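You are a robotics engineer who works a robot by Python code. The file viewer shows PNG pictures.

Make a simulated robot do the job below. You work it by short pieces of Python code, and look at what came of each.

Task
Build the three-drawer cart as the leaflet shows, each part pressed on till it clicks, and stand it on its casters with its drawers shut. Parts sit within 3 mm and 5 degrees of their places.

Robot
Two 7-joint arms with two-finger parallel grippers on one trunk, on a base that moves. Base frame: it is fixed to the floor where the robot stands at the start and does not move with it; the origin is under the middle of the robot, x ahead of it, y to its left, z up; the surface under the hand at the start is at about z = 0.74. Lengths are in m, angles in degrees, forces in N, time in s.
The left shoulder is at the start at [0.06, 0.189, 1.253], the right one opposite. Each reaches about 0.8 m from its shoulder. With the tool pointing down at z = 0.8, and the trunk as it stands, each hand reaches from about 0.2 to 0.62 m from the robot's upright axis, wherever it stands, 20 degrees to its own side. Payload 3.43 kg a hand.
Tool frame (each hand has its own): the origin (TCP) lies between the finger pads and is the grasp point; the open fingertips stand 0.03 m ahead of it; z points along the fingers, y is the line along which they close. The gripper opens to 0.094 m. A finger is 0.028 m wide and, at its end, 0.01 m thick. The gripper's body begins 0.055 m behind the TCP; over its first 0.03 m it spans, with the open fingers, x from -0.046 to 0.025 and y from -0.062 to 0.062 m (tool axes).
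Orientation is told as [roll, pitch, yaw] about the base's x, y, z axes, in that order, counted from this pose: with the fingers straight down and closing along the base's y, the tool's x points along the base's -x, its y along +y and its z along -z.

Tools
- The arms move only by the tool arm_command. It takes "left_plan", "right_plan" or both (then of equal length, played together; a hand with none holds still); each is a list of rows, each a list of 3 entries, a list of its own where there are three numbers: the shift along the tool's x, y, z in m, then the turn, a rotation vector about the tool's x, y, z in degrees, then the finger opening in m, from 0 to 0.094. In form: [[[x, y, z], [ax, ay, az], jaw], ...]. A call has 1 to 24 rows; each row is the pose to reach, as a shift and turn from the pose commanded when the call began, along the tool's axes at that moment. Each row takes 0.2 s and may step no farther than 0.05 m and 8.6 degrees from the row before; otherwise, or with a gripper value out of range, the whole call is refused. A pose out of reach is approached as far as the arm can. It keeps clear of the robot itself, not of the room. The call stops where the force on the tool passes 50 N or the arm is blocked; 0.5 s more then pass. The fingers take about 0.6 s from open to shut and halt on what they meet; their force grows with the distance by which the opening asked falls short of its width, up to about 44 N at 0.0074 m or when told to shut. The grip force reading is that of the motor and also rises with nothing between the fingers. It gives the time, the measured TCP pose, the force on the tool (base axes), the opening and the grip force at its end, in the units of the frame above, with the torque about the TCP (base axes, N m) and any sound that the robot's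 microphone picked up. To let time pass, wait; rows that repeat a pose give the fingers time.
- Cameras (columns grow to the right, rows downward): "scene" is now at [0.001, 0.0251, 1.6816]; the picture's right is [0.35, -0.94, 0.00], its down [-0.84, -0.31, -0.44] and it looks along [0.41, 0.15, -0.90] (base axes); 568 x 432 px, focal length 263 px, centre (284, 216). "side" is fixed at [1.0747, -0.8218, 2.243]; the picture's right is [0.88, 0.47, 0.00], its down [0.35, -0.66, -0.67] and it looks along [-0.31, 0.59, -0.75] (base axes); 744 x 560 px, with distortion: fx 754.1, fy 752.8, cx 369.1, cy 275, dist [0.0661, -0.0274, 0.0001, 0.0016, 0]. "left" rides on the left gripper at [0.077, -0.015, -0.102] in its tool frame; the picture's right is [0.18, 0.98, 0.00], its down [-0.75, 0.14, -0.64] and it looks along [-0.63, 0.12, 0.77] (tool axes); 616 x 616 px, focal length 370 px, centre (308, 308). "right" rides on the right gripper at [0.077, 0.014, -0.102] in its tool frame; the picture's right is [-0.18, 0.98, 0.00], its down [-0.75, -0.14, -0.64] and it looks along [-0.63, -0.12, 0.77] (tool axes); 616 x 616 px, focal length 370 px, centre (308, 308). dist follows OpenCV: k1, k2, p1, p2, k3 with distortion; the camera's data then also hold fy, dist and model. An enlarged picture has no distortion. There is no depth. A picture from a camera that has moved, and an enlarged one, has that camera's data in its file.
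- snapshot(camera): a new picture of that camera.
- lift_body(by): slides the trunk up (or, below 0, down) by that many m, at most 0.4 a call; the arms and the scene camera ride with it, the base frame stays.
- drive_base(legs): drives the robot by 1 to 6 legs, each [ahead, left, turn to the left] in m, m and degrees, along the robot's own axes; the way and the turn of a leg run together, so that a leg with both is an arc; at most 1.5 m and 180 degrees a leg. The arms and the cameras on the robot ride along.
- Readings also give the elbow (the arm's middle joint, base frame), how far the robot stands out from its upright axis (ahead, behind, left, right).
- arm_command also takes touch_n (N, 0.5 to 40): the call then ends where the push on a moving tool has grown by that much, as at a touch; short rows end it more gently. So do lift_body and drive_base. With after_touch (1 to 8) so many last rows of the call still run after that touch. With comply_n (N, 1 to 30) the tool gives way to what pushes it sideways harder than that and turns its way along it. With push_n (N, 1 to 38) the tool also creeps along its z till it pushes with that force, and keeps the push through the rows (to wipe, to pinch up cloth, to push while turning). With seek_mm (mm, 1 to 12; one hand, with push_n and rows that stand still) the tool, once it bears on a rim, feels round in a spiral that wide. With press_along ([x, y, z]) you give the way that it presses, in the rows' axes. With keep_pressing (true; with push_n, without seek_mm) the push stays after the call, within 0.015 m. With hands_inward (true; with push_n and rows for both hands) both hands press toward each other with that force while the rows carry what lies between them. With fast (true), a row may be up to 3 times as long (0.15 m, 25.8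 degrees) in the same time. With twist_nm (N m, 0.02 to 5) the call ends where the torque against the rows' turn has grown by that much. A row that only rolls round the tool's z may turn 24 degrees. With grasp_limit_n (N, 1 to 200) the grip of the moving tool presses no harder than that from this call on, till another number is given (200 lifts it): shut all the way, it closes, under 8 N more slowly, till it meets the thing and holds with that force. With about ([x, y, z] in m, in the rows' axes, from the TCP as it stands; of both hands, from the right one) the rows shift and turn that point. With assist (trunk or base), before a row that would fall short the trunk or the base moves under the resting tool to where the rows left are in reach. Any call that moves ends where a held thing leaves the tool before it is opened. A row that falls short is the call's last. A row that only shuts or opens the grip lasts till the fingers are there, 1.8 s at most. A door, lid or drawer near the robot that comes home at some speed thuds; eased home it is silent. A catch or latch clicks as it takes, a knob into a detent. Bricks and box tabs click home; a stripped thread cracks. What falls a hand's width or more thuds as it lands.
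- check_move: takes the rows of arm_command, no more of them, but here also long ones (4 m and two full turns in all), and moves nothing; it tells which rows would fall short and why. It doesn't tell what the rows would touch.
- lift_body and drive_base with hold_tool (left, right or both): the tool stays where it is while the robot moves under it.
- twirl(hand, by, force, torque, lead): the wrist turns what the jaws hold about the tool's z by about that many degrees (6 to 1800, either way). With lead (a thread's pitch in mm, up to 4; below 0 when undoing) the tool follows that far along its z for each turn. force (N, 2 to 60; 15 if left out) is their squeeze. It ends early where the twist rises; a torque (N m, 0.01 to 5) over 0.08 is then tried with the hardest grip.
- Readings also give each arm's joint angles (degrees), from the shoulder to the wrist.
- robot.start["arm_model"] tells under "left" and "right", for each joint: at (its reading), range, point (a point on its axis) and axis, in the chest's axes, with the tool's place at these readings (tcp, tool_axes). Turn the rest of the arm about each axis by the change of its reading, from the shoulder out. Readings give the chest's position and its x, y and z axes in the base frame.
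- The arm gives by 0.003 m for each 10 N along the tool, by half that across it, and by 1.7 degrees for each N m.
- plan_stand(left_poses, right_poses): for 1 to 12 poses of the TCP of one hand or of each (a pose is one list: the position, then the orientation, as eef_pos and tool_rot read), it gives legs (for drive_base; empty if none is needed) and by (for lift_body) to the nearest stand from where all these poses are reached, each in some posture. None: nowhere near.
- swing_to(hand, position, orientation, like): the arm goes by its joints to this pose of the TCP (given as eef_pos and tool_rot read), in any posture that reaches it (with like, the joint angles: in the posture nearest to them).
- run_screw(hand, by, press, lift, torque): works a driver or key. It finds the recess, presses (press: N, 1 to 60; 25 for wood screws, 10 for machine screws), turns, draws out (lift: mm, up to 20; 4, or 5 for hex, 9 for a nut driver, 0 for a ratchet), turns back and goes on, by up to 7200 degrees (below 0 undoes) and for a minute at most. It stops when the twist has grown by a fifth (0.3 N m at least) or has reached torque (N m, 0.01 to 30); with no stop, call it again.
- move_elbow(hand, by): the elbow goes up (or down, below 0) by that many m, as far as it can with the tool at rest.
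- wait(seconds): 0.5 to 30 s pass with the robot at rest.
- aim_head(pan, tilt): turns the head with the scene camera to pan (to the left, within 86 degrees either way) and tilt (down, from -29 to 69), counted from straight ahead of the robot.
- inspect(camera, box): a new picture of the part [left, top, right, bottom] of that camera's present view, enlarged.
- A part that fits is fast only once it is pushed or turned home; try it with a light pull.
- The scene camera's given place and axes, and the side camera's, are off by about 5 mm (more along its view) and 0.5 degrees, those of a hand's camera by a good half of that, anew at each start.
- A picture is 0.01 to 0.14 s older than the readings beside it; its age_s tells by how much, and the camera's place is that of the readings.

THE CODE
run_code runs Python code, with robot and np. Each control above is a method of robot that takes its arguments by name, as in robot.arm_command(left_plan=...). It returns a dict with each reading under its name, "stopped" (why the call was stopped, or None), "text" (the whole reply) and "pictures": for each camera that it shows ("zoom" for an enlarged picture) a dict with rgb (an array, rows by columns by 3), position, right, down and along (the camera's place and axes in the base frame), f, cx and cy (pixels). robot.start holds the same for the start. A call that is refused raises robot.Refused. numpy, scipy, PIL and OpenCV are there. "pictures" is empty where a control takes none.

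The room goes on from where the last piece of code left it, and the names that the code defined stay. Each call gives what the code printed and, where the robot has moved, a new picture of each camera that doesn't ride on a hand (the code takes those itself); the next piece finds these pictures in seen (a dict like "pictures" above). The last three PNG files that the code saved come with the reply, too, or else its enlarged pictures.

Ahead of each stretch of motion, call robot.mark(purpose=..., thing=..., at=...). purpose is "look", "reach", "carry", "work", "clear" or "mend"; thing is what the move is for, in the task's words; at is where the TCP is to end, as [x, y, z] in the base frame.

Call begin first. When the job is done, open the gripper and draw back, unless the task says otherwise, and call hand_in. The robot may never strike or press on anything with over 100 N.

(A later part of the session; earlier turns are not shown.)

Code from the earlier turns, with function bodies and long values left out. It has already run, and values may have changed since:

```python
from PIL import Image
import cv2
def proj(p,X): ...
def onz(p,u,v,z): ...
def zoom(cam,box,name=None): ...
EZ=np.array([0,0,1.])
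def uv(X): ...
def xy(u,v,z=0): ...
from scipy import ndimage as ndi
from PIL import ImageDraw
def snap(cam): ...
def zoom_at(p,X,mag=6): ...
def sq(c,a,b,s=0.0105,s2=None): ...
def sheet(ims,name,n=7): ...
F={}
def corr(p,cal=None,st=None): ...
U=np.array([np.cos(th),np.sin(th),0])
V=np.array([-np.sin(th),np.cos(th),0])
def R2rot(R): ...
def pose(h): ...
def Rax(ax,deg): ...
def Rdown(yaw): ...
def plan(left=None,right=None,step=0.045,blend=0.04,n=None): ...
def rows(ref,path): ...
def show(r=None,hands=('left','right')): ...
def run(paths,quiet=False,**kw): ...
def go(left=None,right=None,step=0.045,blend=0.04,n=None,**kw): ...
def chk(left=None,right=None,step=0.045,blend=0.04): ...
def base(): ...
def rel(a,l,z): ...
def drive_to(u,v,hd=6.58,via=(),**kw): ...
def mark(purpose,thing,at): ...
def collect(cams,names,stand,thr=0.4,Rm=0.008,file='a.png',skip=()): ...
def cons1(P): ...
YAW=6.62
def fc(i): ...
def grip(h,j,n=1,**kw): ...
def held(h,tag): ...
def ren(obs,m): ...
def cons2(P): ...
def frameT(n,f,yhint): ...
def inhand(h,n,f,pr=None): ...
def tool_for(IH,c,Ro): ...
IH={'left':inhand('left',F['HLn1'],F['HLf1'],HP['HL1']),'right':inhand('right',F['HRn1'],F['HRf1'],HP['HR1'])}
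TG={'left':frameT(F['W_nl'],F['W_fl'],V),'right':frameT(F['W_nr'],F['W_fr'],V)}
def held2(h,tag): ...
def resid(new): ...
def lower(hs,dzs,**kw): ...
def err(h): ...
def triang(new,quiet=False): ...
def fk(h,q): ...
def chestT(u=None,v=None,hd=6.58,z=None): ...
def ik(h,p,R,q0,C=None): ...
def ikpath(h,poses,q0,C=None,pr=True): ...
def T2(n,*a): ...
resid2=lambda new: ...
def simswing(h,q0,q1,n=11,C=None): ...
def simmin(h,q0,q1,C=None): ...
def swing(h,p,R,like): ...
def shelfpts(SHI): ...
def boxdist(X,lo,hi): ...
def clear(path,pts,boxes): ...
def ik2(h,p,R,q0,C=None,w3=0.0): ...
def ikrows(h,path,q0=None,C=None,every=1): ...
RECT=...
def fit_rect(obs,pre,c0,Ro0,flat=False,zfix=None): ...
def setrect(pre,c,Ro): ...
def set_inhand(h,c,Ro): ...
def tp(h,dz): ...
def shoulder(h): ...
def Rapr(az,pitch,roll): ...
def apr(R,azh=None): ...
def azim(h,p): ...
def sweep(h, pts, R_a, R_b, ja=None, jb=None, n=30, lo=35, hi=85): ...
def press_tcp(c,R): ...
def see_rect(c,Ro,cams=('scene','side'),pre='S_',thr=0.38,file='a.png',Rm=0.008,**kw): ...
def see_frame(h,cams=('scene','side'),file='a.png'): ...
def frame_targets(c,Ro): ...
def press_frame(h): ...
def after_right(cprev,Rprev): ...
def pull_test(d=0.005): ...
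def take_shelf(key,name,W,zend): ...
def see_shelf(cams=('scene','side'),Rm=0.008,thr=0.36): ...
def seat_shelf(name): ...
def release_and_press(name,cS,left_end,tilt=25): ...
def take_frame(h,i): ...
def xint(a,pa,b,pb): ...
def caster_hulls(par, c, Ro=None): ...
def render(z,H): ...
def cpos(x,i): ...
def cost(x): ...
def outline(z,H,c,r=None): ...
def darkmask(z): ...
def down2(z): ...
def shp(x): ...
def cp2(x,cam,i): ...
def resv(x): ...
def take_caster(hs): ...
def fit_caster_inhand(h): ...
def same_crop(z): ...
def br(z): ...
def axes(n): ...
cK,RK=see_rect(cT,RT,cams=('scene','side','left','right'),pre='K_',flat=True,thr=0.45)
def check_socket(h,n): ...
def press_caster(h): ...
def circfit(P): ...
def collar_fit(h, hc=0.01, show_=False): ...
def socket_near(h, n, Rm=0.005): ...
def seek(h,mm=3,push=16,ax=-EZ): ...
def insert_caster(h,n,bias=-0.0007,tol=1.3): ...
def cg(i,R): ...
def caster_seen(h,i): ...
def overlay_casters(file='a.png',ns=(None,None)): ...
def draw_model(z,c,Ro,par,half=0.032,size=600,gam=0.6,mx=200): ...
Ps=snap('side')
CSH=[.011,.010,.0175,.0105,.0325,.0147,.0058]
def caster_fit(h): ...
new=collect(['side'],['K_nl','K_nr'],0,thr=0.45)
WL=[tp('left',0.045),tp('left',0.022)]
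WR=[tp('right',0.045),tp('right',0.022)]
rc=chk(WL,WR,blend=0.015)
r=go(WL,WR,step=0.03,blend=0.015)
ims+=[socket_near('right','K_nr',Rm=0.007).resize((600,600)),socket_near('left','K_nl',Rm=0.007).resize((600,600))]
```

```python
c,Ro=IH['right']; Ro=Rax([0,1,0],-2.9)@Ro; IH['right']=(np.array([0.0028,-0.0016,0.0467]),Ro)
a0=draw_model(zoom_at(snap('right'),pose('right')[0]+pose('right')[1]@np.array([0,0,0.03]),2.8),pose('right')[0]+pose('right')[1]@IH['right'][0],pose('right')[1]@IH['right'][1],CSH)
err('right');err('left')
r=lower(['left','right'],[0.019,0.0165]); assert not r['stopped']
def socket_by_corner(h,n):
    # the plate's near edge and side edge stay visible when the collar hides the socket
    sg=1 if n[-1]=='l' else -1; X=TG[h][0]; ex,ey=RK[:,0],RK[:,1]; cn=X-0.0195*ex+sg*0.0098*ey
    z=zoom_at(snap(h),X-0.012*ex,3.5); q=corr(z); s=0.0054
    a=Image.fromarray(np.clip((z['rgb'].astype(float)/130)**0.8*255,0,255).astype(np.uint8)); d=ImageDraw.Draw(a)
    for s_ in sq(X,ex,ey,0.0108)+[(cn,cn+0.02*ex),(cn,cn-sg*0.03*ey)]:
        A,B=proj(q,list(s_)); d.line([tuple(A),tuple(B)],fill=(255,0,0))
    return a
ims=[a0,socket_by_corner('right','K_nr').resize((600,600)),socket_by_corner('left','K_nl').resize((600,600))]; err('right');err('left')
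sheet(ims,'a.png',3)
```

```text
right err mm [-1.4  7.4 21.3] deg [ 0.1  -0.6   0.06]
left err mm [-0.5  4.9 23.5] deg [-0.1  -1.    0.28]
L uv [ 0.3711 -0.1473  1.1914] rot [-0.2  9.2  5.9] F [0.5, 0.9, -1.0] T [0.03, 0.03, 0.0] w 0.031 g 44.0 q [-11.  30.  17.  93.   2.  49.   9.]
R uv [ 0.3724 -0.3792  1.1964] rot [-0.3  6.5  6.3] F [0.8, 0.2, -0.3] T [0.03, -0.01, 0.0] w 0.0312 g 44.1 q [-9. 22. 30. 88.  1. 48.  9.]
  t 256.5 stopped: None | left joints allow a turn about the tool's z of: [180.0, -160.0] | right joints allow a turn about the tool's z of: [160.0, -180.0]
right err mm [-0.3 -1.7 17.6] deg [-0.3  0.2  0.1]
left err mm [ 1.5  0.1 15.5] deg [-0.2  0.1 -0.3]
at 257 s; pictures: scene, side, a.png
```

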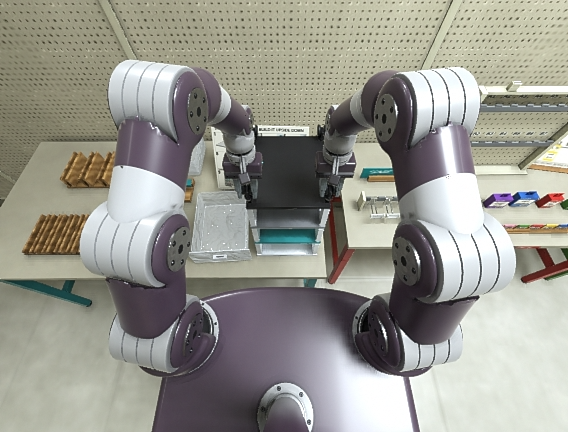

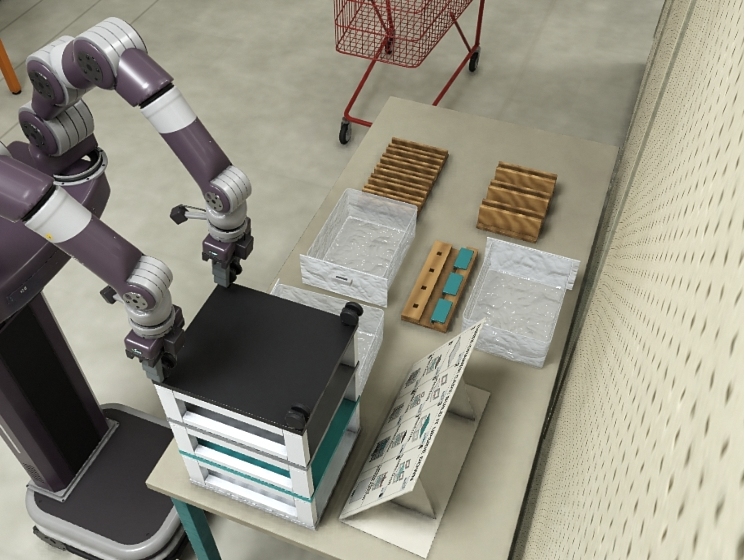

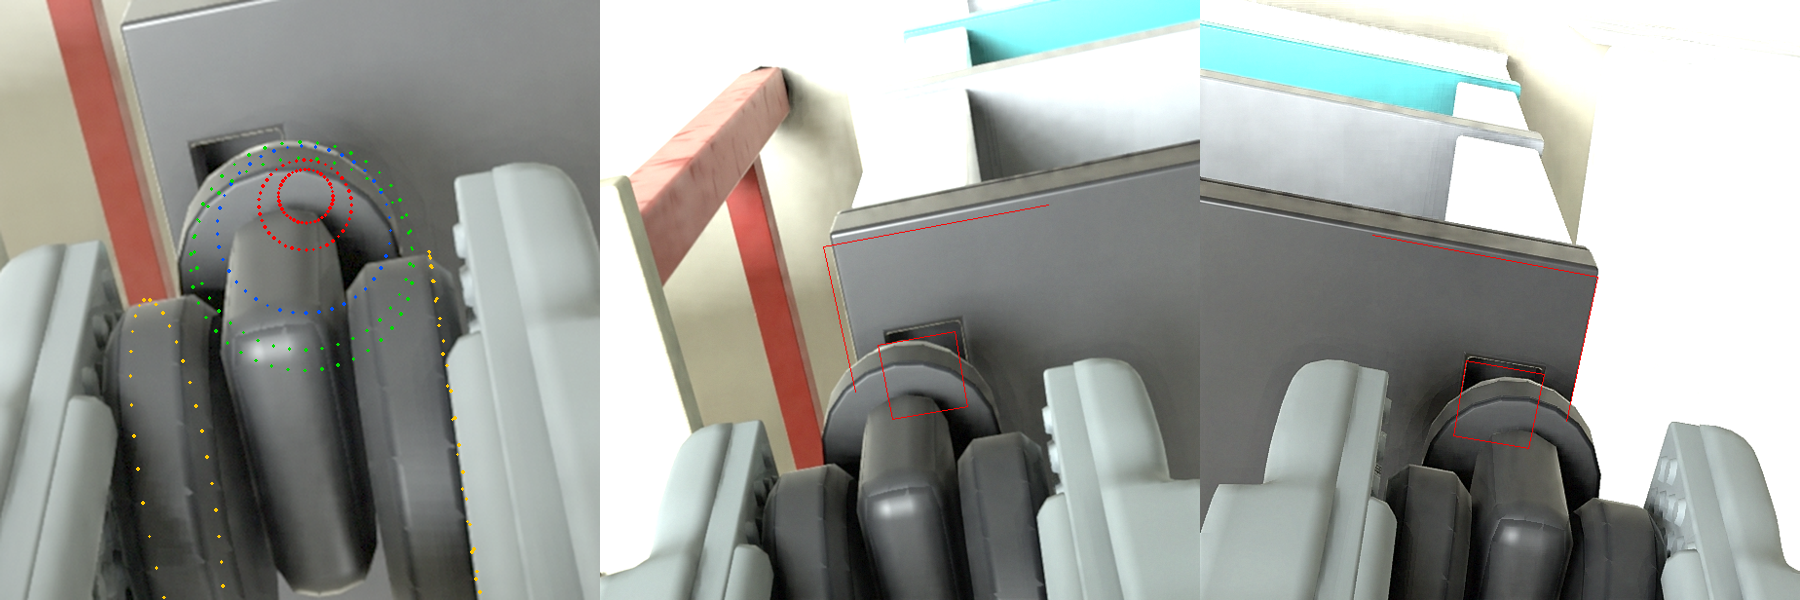

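```python
ZZ={}
for h,f_ in(('right','a.png'),('left','b.png')):
    p,R=pose(h); c=p+R@IH[h][0]; z=zoom_at(snap(h),c-0.003*EZ,6); ZZ[h]=z
    Image.fromarray(np.clip((z['rgb'].astype(float)/150)**0.8*255,0,255).astype(np.uint8)).resize((1232,1232),Image.BICUBIC).save(f_)
```

```text
at 257 s; pictures: a.png, b.png
```

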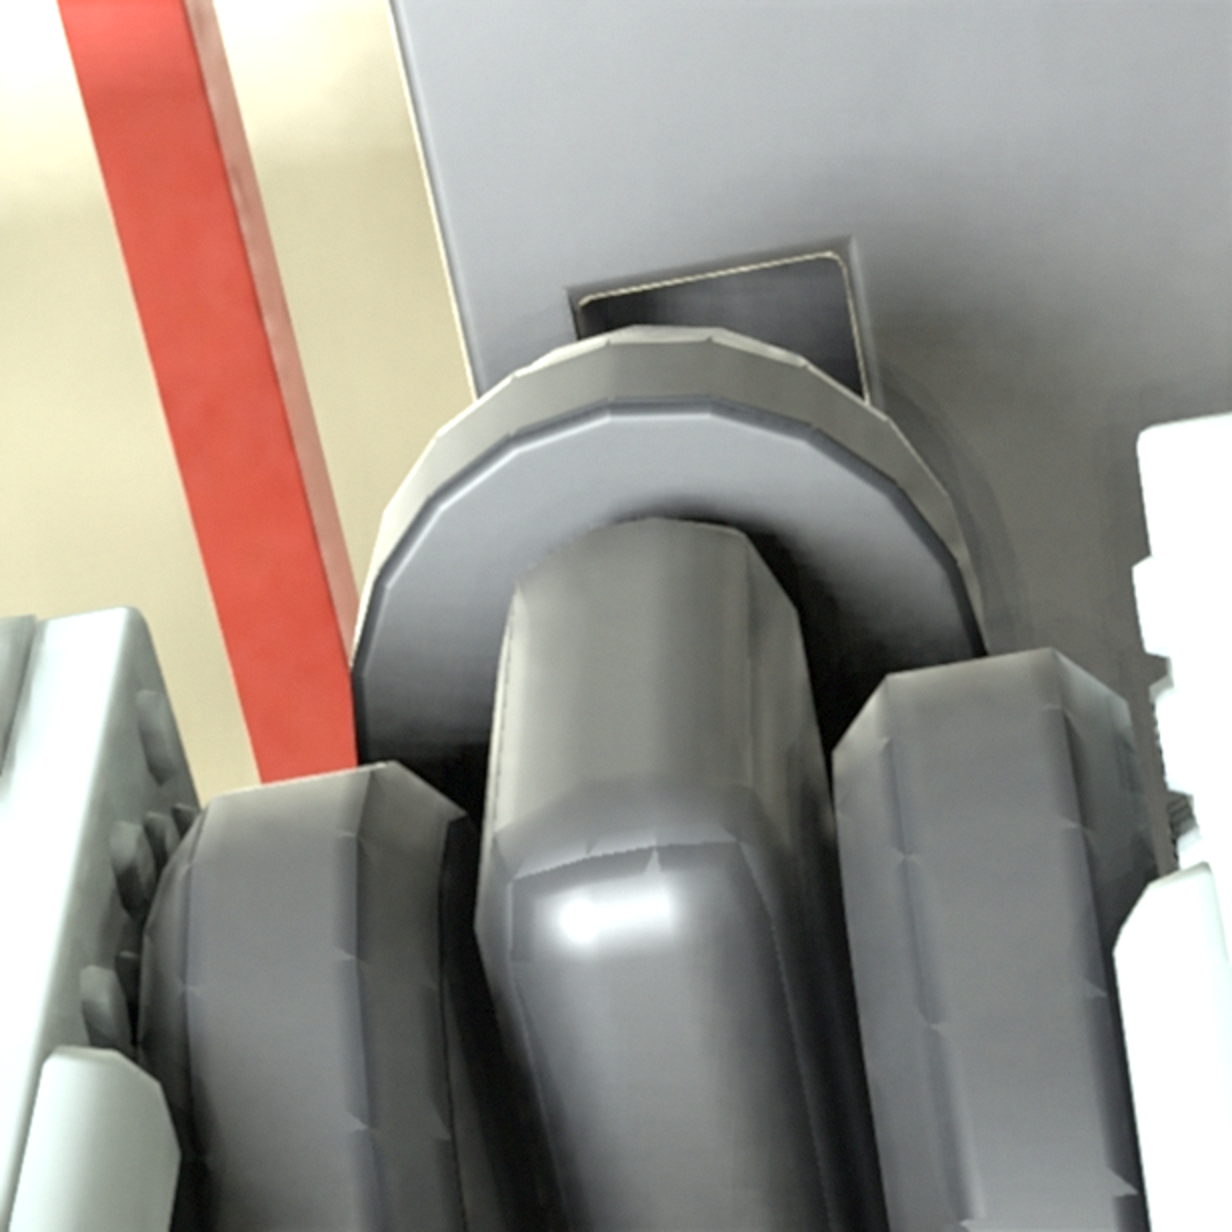

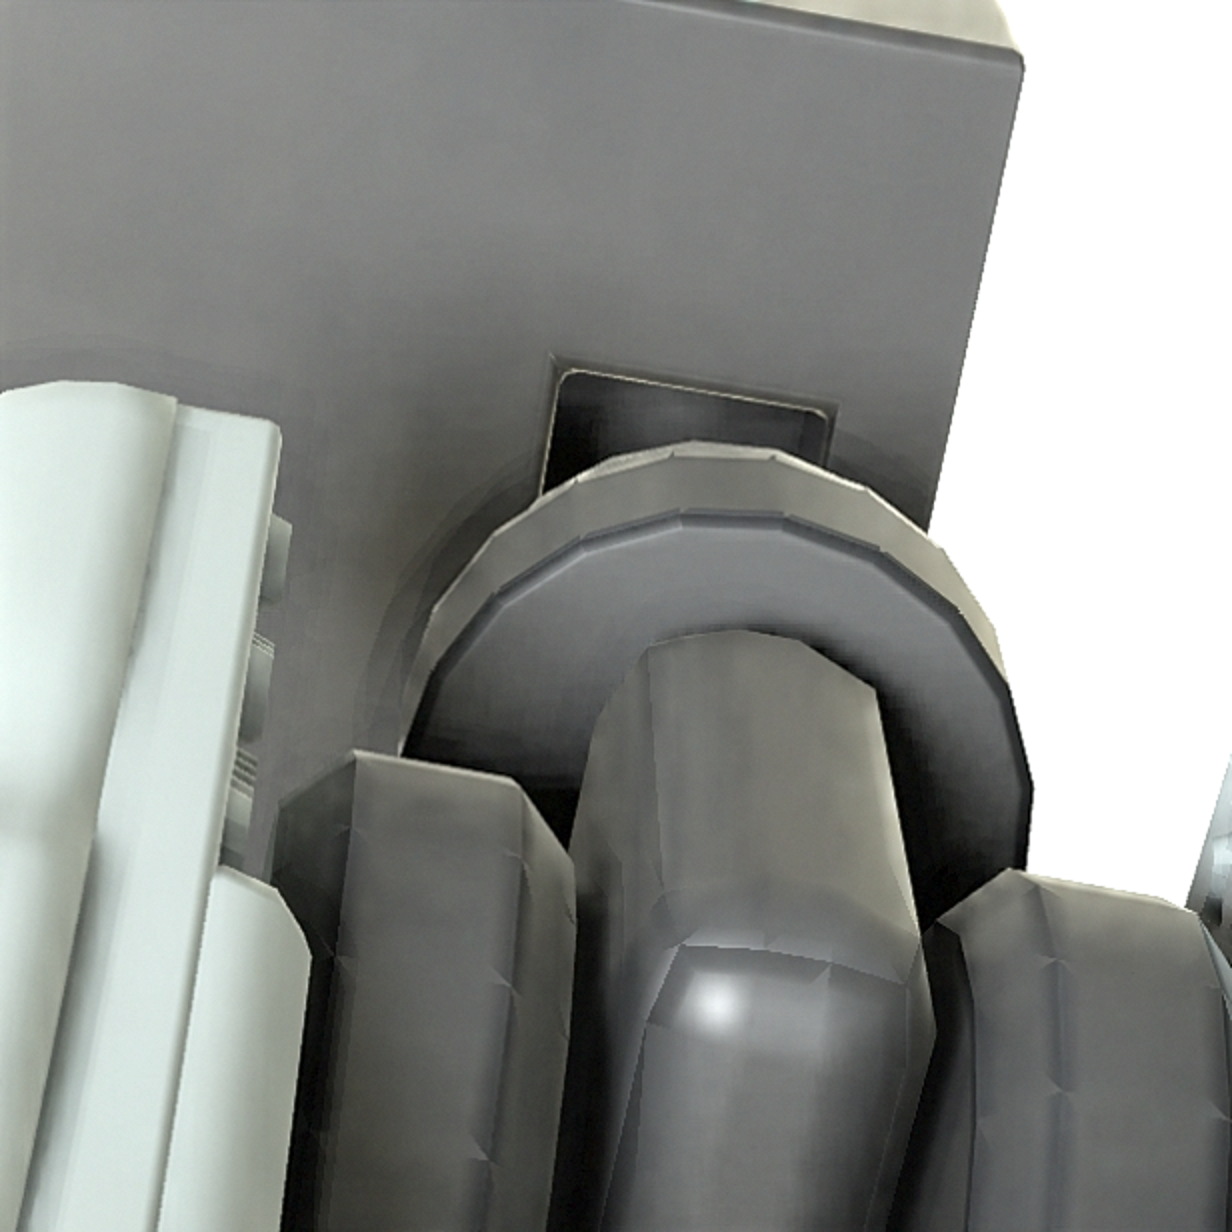

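```python
data={'right':([(358,765),(350,677),(376,580),(432,497),(512,436),(610,402),(714,399),(814,428),(896,483),(957,558),(986,650)],[(566,288),(852,235)]),
      'left':([(400,757),(438,668),(497,595),(582,539),(682,512),(786,514),(882,549),(960,610),(1012,690),(1035,785),(1028,872)],[(552,354),(838,404)])}
DEL={}
for h,(rim,cor) in data.items():
    q=corr(ZZ[h]); p,R=pose(h); seat=p+R@IH[h][0]
    c2=[uv(onz(q,a/2,b/2,cK[2])) for a,b in cor]; w=np.linalg.norm(c2[0]-c2[1]); sock=np.mean(c2,0)+np.array([w/2,0,0]); print(h,'socket',sock,'width',w,'model seat',uv(seat))
    for hc in(0.007,0.010,0.013):
        c,rr=circfit(np.array([uv(onz(q,k[0]/2,k[1]/2,seat[2]+hc)) for k in rim])); print('   hc',hc,'r',round(rr,4),'minus model',np.round((c-uv(seat)[:2])*1000,1),'minus socket',np.round((c-sock[:2])*1000,1))
        if hc==0.010: DEL[h]=c-sock[:2]
```

```text
right socket [ 0.363  -0.3777  1.1327] width 0.011251603020837499 model seat [ 0.3643 -0.381   1.1503]
   hc 0.007 r 0.0113 minus model [1.4 0.9] minus socket [ 2.7 -2.3]
   hc 0.01 r 0.0111 minus model [0.2 1.2] minus socket [ 1.5 -2. ]
   hc 0.013 r 0.0108 minus model [-0.9  1.6] minus socket [ 0.4 -1.7]
left socket [ 0.362  -0.1486  1.1327] width 0.011215005109409594 model seat [ 0.3644 -0.1485  1.1482]
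   hc 0.007 r 0.0113 minus model [1.2 1.5] minus socket [3.6 1.7]
   hc 0.01 r 0.0111 minus model [0.1 1.2] minus socket [2.4 1.4]
   hc 0.013 r 0.0108 minus model [-1.   0.9] minus socket [1.3 1. ]
at 257 s; pictures: none, as the robot has not moved
```

```python
paths={}
for h in('left','right'):
    p,R=pose(h); seat=p+R@IH[h][0]; d=-xy(DEL[h][0]+0.0002,DEL[h][1]); TG[h]=(np.r_[(seat+d)[:2],cK[2]],RK)
    paths[h]=[(p+d+(cK[2]+0.014-seat[2])*EZ,R,0.0)]
r=run(paths)
mark('work','caster',tp('right',0)[0]); r=seek('right'); okr='snap' in r['text']
if okr:
    mark('work','caster',tp('left',0)[0]); r=seek('left')
zoom('side',[130,230,380,440],'a.png');
```

```text
L uv [ 0.3682 -0.1494  1.1878] rot [-0.2  9.2  6. ] F [-0.6, -0.7, -0.1] T [0.0, 0.02, -0.01] w 0.031 g 44.1 q [-12.  30.  17.  94.   3.  48.   9.]
R uv [ 0.3724 -0.3776  1.1911] rot [-0.3  6.4  6.3] F [-0.1, 0.6, -0.4] T [0.03, 0.0, -0.02] w 0.0312 g 43.1 q [-9. 22. 30. 88.  1. 47.  9.]
  t 257.3 stopped: None | left joints allow a turn about the tool's z of: [180.0, -160.0] | right joints allow a turn about the tool's z of: [160.0, -180.0]
R uv [ 0.3726 -0.3764  1.1784] rot [-0.1  6.   6.3] F [-1.9, 0.4, 0.7] T [-0.03, 0.02, -0.01] w 0.0312 g 43.6 q [-9. 23. 31. 87.  1. 45.  8.]
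  t 259.9 stopped: stopped in row 3 (right hand): it sank and bears again, or is held from two sides; the commanded pose is now the measured one | right joints allow a turn about the tool's z of: [160.0, -180.0] | the right tool went since the first touch: [-0.0002, -0.0004, -0.0003] | heard: snap | stopped in row 3 (right hand): it sank and bears again, or is held from two sides; the commanded pose is now the measured one
right err mm [ 2.1  1.  -0.4] deg [-0.1  -0.3   0.08]
L uv [ 0.3822 -0.1484  1.1638] rot [-1.   7.3  6.1] F [0.7, 0.0, 1.0] T [-0.02, -0.04, -0.01] w 0.031 g 43.8 q [-11.  33.  18.  91.   3.  44.   8.]
  t 267.1 stopped: stopped in row 3 (left hand): it sank and bears again, or is held from two sides; the commanded pose is now the measured one | left joints allow a turn about the tool's z of: [180.0, -160.0] | the left tool went since the first touch: [0.0116, 0.0025, -0.0213] | stopped in row 3 (left hand): it sank and bears again, or is held from two sides; the commanded pose is now the measured one
left err mm [ 13.9   0.4 -12.1] deg [-1.   -1.79  0.01]
at 267 s; pictures: scene, side, a.png
```

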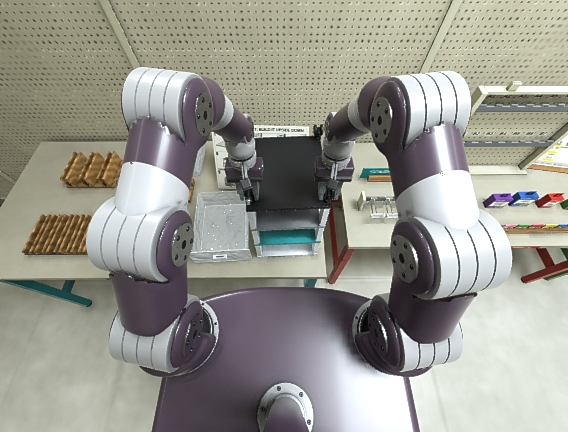

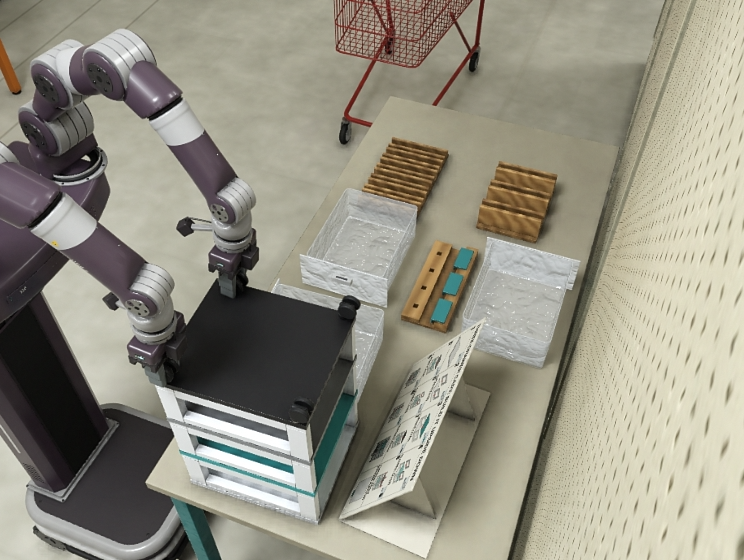

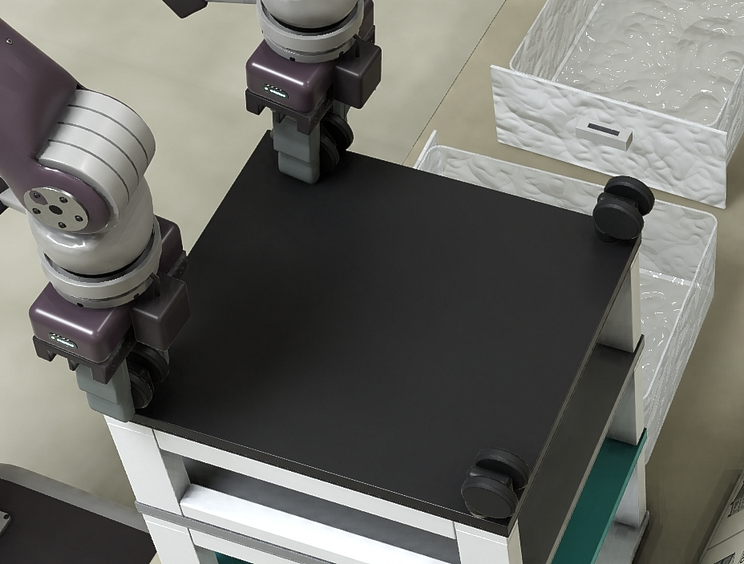

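```python
show()
PL=snap('left'); br(zoom('left',[170,30,470,330])).save('a.png')
p,R=pose('left')
z=zoom_at(snap('side'),p+R@np.array([0,0,0.02]),9); br(z).save('b.png')
z=zoom_at(snap('scene'),p+R@np.array([0,0,0.02]),6); br(z).save('c.png')
```

```text
L uv [ 0.3822 -0.1484  1.1638] rot [-1.   7.3  6.1] F [0.7, 0.0, 1.0] T [-0.02, -0.04, -0.01] w 0.031 g 43.8 q [-11.  33.  18.  91.   3.  44.   8.]
R uv [ 0.3731 -0.3763  1.1785] rot [-0.1  6.   6.3] F [-0.8, 0.0, 0.1] T [-0.01, 0.02, 0.03] w 0.0312 g 43.5 q [-9. 23. 31. 87.  1. 45.  8.]
at 267 s; pictures: a.png, b.png, c.png
```

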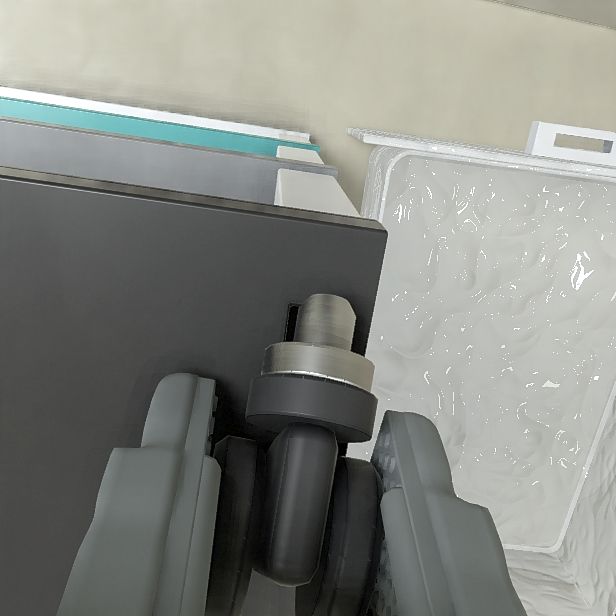

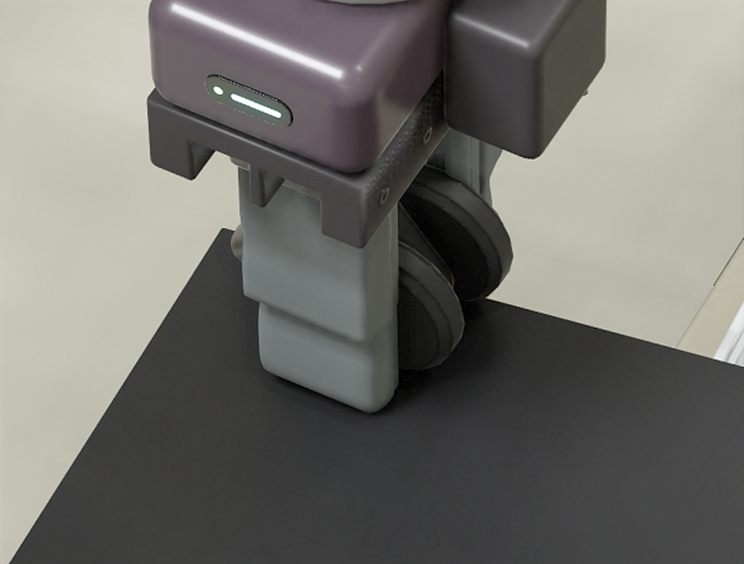

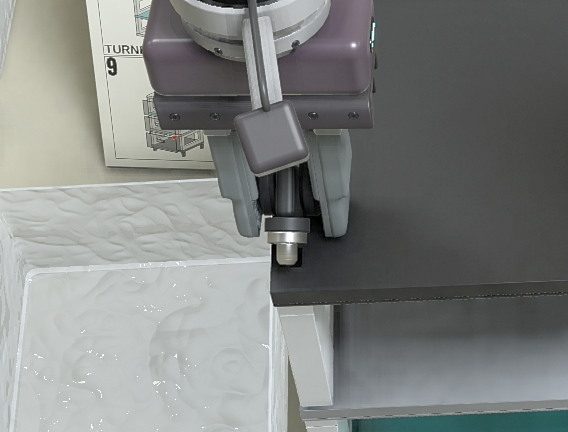

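```python
pl,Rl=pose('left');pr,Rr_=pose('right')
mark('mend','caster',pl+0.05*EZ)
grip('right',0.048)
r=go([(pl+0.05*EZ,Rl)],[(pr+0.05*EZ,Rr_),(pr+0.06*EZ-0.03*U-0.05*V,Rdown(YAW))],step=0.03,blend=0.02); assert not r['stopped']
def stem_hulls(c,Ro):
    t=np.linspace(0,2*np.pi,32,endpoint=False); ring=lambda L:np.vstack([np.stack([r*np.cos(t),r*np.sin(t),z+0*t],1) for r,z in L])
    return [c+h@Ro.T for h in (ring([(0.003,-0.011),(0.005,-0.008),(0.005,0)]),ring([(0.0095,0),(0.0095,0.005)]),ring([(0.011,0.005),(0.011,0.010)]))]
def swung_fit(h,angs,span=0.004):
    P_=snap(h); p,R=pose(h); c0,Ro0=IH[h]; ax0=c0+Ro0@np.array([CSH[3],0,CSH[4]])
    z=zoom(h,[200,110,440,350]); z['cam']=h; q=corr(z)
    g=np.log(z['rgb'].astype(float).mean(2)+10); G=np.sqrt(ndi.gaussian_gradient_magnitude(g,1.3))
    def posed(x):
        Ro=Rax([0,1,0],x[0])@Ro0; return ax0+np.array(x[1:4])/1000-Ro@np.array([CSH[3],0,CSH[4]]),Ro
    def sc(x):
        c,Ro=posed(x); H=stem_hulls(p+R@c,R@Ro); s=0
        for HH in (H,H[1:],H[2:]):
            m=np.zeros(G.shape,np.uint8)
            for hh in HH: cv2.fillConvexPoly(m,cv2.convexHull(((proj(q,hh)-0.5)*16).astype(np.int32)),255,cv2.LINE_8,4)
            cs=cv2.findContours(m,cv2.RETR_EXTERNAL,cv2.CHAIN_APPROX_NONE)[0]
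            if not cs: return 0
            C=cs[0][:,0]; s+=G[C[:,1],C[:,0]].mean()
        return s
    best=max((sc([a,dx,dy,dz]),a,dx,dy,dz) for a in angs for dx in(-2,0,2) for dy in(0,1) for dz in(-4,-2,0,2))
    x=np.array(best[1:],float)
    for st in(1,0.5,0.25):
        for it in range(6):
            x=max([(sc(x+e*s_*st),tuple(x+e*s_*st)) for e in np.vstack([np.diag([1.5,1,0.6,1]),[[1.5,-.5,0,.8]]]) for s_ in(-1,0,1)])[1]; x=np.array(x)
    c,Ro=posed(x); print('fit',x,sc(x)); return (c,Ro),z
IHn,z=swung_fit('left',np.arange(40,85,3.))
p,R=pose('left'); c,Ro=p+R@IHn[0],R@IHn[1]
ims=[draw_model(z,c,Ro,CSH,half=0.04),draw_model(zoom_at(snap('side'),c+0.018*Ro[:,2],8),c,Ro,CSH,half=0.04),draw_model(zoom_at(snap('scene'),c,6),c,Ro,CSH,half=0.04)]
sheet(ims,'a.png'); print('stem dir in tool',-IHn[1][:,2],IHn[0])
```

```text
R uv [ 0.3715 -0.3771  1.1786] rot [-0.1  6.1  6.3] F [0.6, -0.5, 0.6] T [0.01, 0.02, 0.01] w 0.0481 g 0.1 q [-9. 23. 31. 87.  1. 45.  8.]
  t 268.5 stopped: None | right joints allow a turn about the tool's z of: [160.0, -180.0]
L uv [ 0.3812 -0.1476  1.212 ] rot [-1.   7.3  6.1] F [0.1, 0.1, -0.8] T [0.0, 0.02, 0.02] w 0.031 g 44.3 q [-11.  28.  16.  92.   3.  50.   8.]
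R uv [ 0.3423 -0.4266  1.2365] rot [-0.1  0.   6.8] F [-0.3, -0.6, 0.4] T [0.02, -0.03, 0.01] w 0.0481 g 0.0 q [ -3.   7.  32. 100.  -0.  42.   2.]
  t 270.7 stopped: None | left joints allow a turn about the tool's z of: [180.0, -160.0] | right joints allow a turn about the tool's z of: [170.0, -170.0]
fit [57.625 -2.     1.     0.   ] 0.8971670237856836
stem dir in tool [ 0.7492 -0.      0.6623] [ 0.0238 -0.0001  0.0236]
at 271 s; pictures: scene, side, a.png
```

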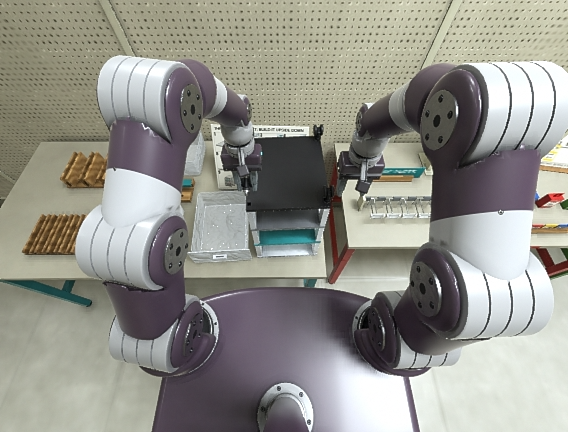

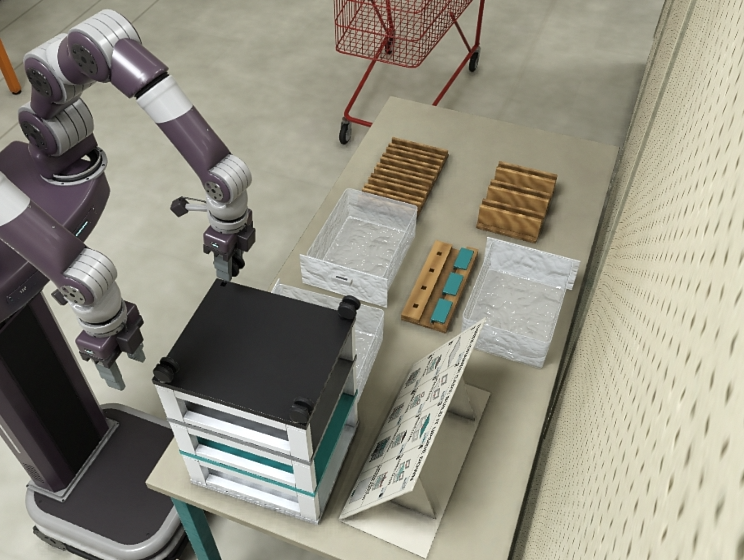

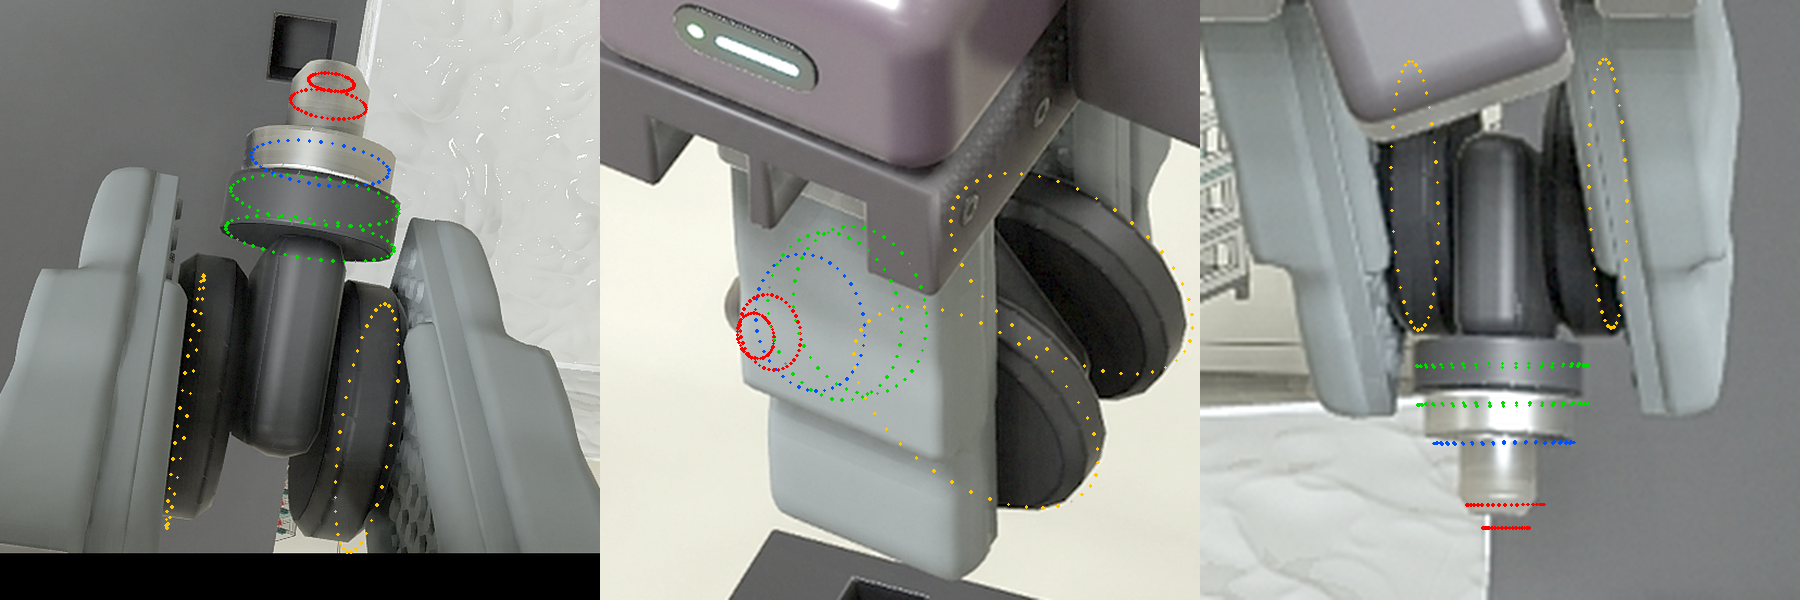

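```python
def stem_hulls(c,Ro):
    t=np.linspace(0,2*np.pi,32,endpoint=False); ring=lambda L:np.vstack([np.stack([r*np.cos(t),r*np.sin(t),z+0*t],1) for r,z in L])
    return [c+h@Ro.T for h in (ring([(0.003,-0.0102),(0.0049,-0.0075),(0.0049,0)]),ring([(0.0095,0),(0.0095,0.0058)]),ring([(0.0108,0.0058),(0.0108,0.0122)]))]
def joint_fit(h,IH0,cams=('left','scene','side'),prior=(3,2,1,2)):
    p,R=pose(h); c0,Ro0=IH0; ax0=c0+Ro0@np.array([CSH[3],0,CSH[4]]); Vw=[]
    for cam in cams:
        z=zoom_at(snap(cam),p+R@(c0+0.012*Ro0[:,2]),{'left':2.5,'right':2.5,'scene':8,'side':9}[cam]); g=np.log(z['rgb'].astype(float).mean(2)+10)
        Vw.append((z,corr(z),np.sqrt(ndi.gaussian_gradient_magnitude(g,1.6))))
    def posed(x):
        Ro=Rax([0,1,0],x[0])@Ro0; return ax0+np.array(x[1:4])/1000-Ro@np.array([CSH[3],0,CSH[4]]),Ro
    def sc(x):
        c,Ro=posed(x); s=0
        for z,q,G in Vw:
            H=stem_hulls(p+R@c,R@Ro); Wh=caster_hulls(CSH,p+R@c,R@Ro)[1:3]
            sets={'left':(H,H[1:],H[2:],Wh),'scene':(H,H[2:]),'side':(Wh,)}[z['cam']]
            for HH in sets:
                m=np.zeros(G.shape,np.uint8)
                for hh in HH: cv2.fillConvexPoly(m,cv2.convexHull(((proj(q,hh)-0.5)*16).astype(np.int32)),255,cv2.LINE_8,4)
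                C=np.vstack([k[:,0] for k in cv2.findContours(m,cv2.RETR_EXTERNAL,cv2.CHAIN_APPROX_NONE)[0]]); s+=G[C[:,1],C[:,0]].mean()*(1 if z['cam']=='left' else .6)
        return s
    x=np.zeros(4); E=np.vstack([np.diag([1.5,1,0.6,1]),[[1.5,-.6,0,.6],[0,.6,0,-.8],[0,.8,0,.6]]])
    for st in(2,1,0.5,0.25):
        for it in range(6): x=np.array(max([(sc(x+e*s_*st),tuple(x+e*s_*st)) for e in E for s_ in(-1,0,1)])[1])
    c,Ro=posed(x); print('fit',x,'stem angle from tool z',np.degrees(np.arctan2(-Ro[0,2],-Ro[2,2])).round(1),'seat',c)
    sheet([outline(z,stem_hulls(p+R@c,R@Ro)+caster_hulls(CSH,p+R@c,R@Ro)[1:3],p+R@(c+0.018*Ro[:,2]),r=int(0.04*z['f']/np.linalg.norm(p-z['position']))).resize((560,560)) for z,q,G in Vw],'a.png')
    return c,Ro
IH['left']=joint_fit('left',IHn)
F['K_nl']=F['K_nl']+xy(-0.008,-0.002)
new=collect(['side','scene','left'],['K_nl'],0,thr=0.4,Rm=0.012,file='b.png'); A=triang(new); resid(new)
CT=zoom('side',[140,260,380,440],'c.png');CT['cam']='side'
```

```text
fit [ 2.625  1.75  -0.3    1.   ] stem angle from tool z 51.1 seat [ 0.0261 -0.0004  0.0232]
K_nl [ 0.3542 -0.1478  1.1329] ['side', 'scene'] [0.2 0.2]
K_nl side fk [ 0.3559 -0.1478  1.1327] seen-fk mm [-1.9 -0. ]
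K_nl scene fk [ 0.3559 -0.1478  1.1327] seen-fk mm [-1.4  0.3]
at 271 s; pictures: a.png, b.png, c.png
```

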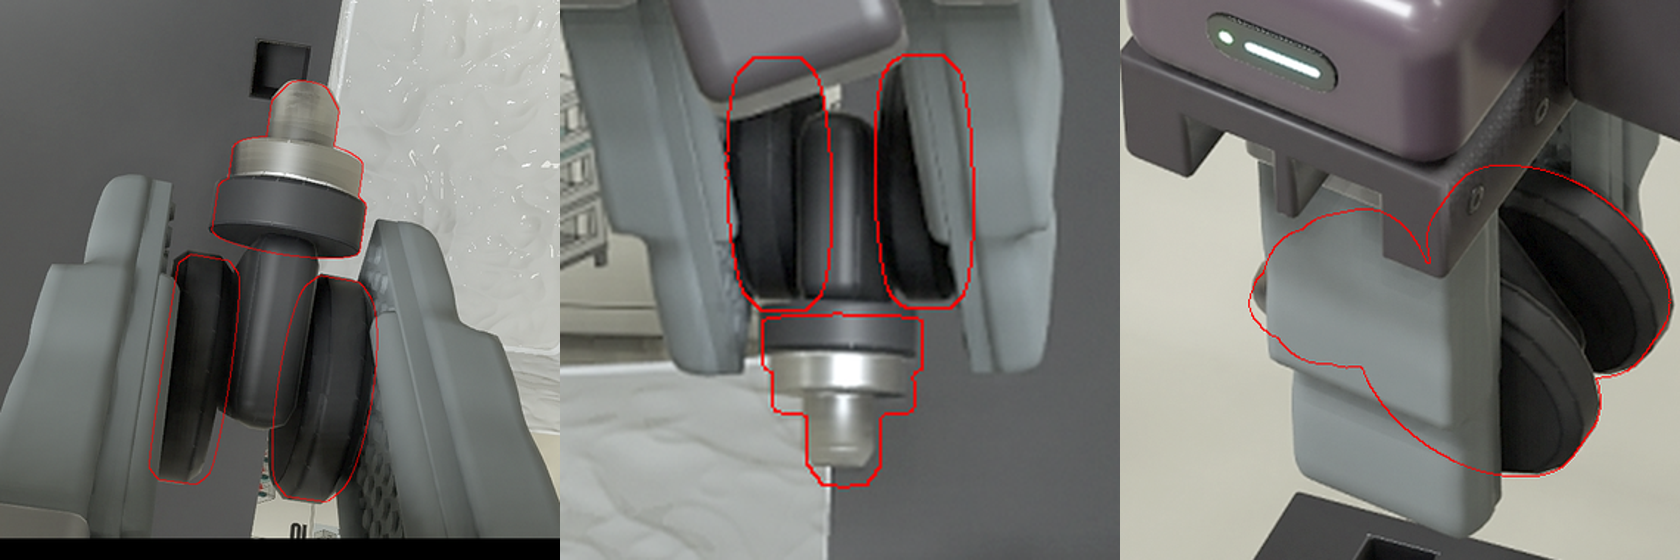

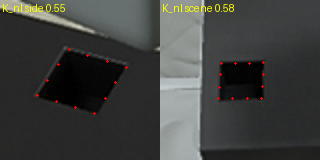

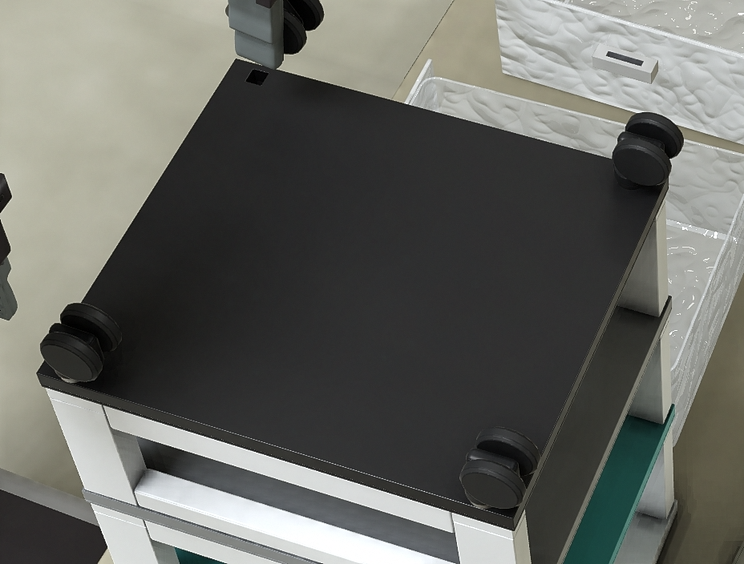

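```python
q=corr(CT); Cn=[onz(q,*px,1.1327) for px in[(236,59),(38,372),(514,517),(667,184)]]
for c in Cn: print(uv(c))
ex=(Cn[2]-Cn[1]+Cn[3]-Cn[0]); ey=(Cn[0]-Cn[1]+Cn[3]-Cn[2]); ex=ex/np.linalg.norm(ex)+np.cross(ey,EZ)/np.linalg.norm(ey); ex/=np.linalg.norm(ex)
RK=np.stack([ex,np.cross(EZ,ex),EZ],1); cK=np.mean(Cn,0); print('centre',uv(cK),'yaw',np.degrees(np.arctan2(ex[1],ex[0])),'socket pred',uv(cK+RK@RECT['nl']))
F['K_nl']=np.r_[A['K_nl'][:2],1.1327]
TG['left']=(F['K_nl'].copy(),RK)
pt,Rt=tp('left',0.03); pl,Rl=pose('left'); print(uv(pt),R2rot(Rt),apr(Rt))
# pitch forward in the arm's plane first, then square up
W=[(pl+0.008*EZ,Rdown(R2rot(Rl)[2]))]+sweep('left',[pl+0.008*EZ,pt+0.02*EZ,pt],Rdown(R2rot(Rl)[2]),Rt,0.0,0.0,lo=22)
Pn=plan(W,step=0.035,blend=0.01); qe=ikrows('left',Pn['left']); ikrows('left',[(*tp('left',0),0)],qe)
chk(W+[tp('left',0)],step=0.035,blend=0.01)
tips=np.array([[x,y,0.03] for x in(-.014,.014) for y in(-.025,.025)]+[list(IH['left'][0]-0.011*IH['left'][1][:,2])])
print('lowest',[round(min((p+R@k)[2] for k in tips),3) for p,R,j in Pn['left']]); p,R=tp('left',0); print('tip corner when seated',min((p+R@k)[2] for k in tips[:4])-1.1327)
```

```text
[ 0.3342 -0.1391  1.1327]
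[ 0.3454 -0.3869  1.1327]
[ 0.6341 -0.3737  1.1327]
[ 0.6249 -0.1331  1.1327]
centre [ 0.4846 -0.2582  1.1327] yaw 8.722103335036156 socket pred [ 0.3554 -0.148   1.1327]
[ 0.3525 -0.1475  1.1976] [ -0.     -51.1499   8.7221] (np.float64(8.722103335036156), np.float64(51.14989939440616), np.float64(-6.500037874879883e-16))
0 [-11.  27.  16.  93.   2.  48.   9.] 0.0
1 [-12.  23.  18.  98.   0.  41.  11.] 0.0
2 [-12.  18.  20. 103.   0.  32.  10.] 0.0
3 [-12.  14.  23. 108.   0.  23.   9.] 0.0
4 [-12.  10.  26. 113.   0.  14.   7.] 0.0
5 [-13.   6.  29. 117.  -4.   4.  11.] 0.0
6 [-14.  10.  22. 127.  17.  -8.  -8.] 0.0
7 [-16.   9.  26. 129.  17. -18.  -5.] 0.0
8 [-18.   9.  29. 130.  20. -29.  -3.] 0.0
9 [-21.  10.  33. 130.  23. -40.  -2.] 0.0
10 [-23.  12.  36. 129.  25. -47.  -1.] 0.0
11 [-23.  12.  37. 129.  26. -49.  -1.] 0.0
0 [-23.  18.  40. 125.  25. -54.   2.] 0.0
13 rows: every row is in reach
lowest [np.float64(1.183), np.float64(1.189), np.float64(1.186), np.float64(1.183), np.float64(1.18), np.float64(1.177), np.float64(1.174), np.float64(1.169), np.float64(1.162), np.float64(1.157), np.float64(1.153), np.float64(1.152)]
tip corner when seated 0.005139004429309146
at 271 s; pictures: scene, side
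```

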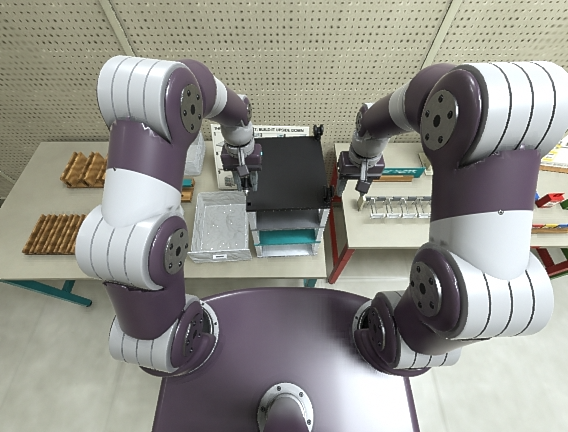

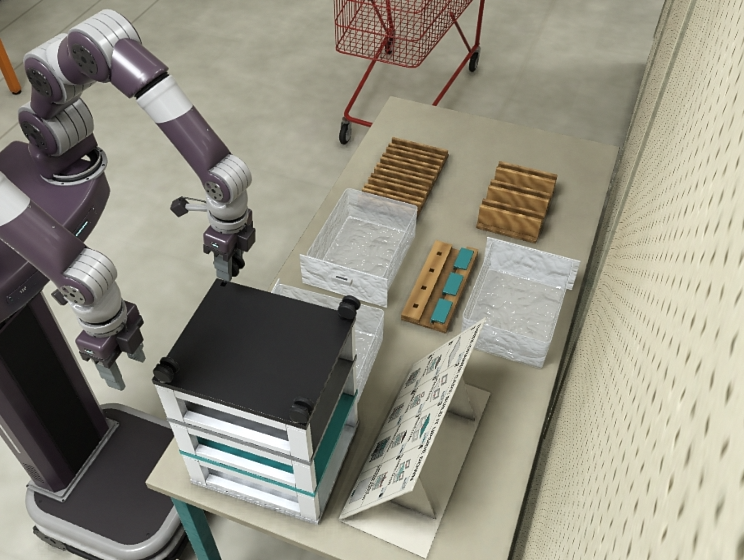

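```python
W=[(pl+0.008*EZ,Rdown(R2rot(Rl)[2]))]+sweep('left',[pl+0.008*EZ,pt+0.02*EZ,pt],Rdown(R2rot(Rl)[2]),Rt,0.0,0.0,lo=35)
Pn=plan(W,step=0.035,blend=0.01); qe=ikrows('left',Pn['left'],every=2)
rc=chk(W+[tp('left',0)],step=0.035,blend=0.01); assert 'every row' in rc['text']
mark('mend','caster',tp('left',0)[0])
r=run(Pn); err('left')
PL=snap('left'); br(zoom('left',[150,0,490,340])).save('b.png')
p,R=pose('left'); c,Ro=p+R@IH['left'][0],R@IH['left'][1]
ims=[]
for cam,m in(('left',2.2),('side',8),('scene',6)):
    z=zoom_at(snap(cam),c,m); q=corr(z); a=np.clip((z['rgb'].astype(float)/200)**0.6*255,0,255).astype(np.uint8); im=Image.fromarray(a); d=ImageDraw.Draw(im)
    for hh in stem_hulls(c,Ro)+caster_hulls(CSH,c,Ro)[1:3]:
        P=cv2.convexHull(proj(q,hh).astype(np.float32))[:,0]
        for P1 in P: d.point(tuple(P1),fill=(255,0,0))
    for s_ in sq(F['K_nl'],RK[:,0],RK[:,1],0.0108):
        A_,B_=proj(q,list(s_)); d.line([tuple(A_),tuple(B_)],fill=(0,255,0))
    ims.append(im.resize((int(im.size[0]*616/im.size[1]),616)))
S=Image.new('RGB',(sum(i.size[0] for i in ims),616)); x=0
for i in ims: S.paste(i,(x,0)); x+=i.size[0]
S.save('a.png')
```

```text
0 [-11.  27.  16.  93.   2.  48.   9.] 0.0
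2 [-12.  19.  20. 102.   0.  33.  10.] 0.0
4 [-12.  11.  25. 112.   0.  16.   7.] 0.0
6 [-13.   5.  30. 120.  -2.  -3.   7.] 0.0
8 [-14.   3.  36. 125.   7. -22.  -0.] 0.0
10 [-20.   5.  41. 126.  21. -40.  -3.] 0.0
12 [-23.   7.  44. 125.  27. -47.  -3.] 0.0
14 rows: every row is in reach
L uv [ 0.3537 -0.1481  1.1981] rot [  0.2 -51.1   8.5] F [0.2, -0.6, -0.6] T [0.02, 0.01, -0.03] w 0.031 g 43.9 q [-24.   6.  45. 124.  29. -46.  -4.]
  t 273.8 stopped: None | left joints allow a turn about the tool's z of: [170.0, -180.0]
left err mm [ 1.2 -0.6 30.5] deg [ 0.12  0.05 -0.07]
at 274 s; pictures: scene, side, b.png
```

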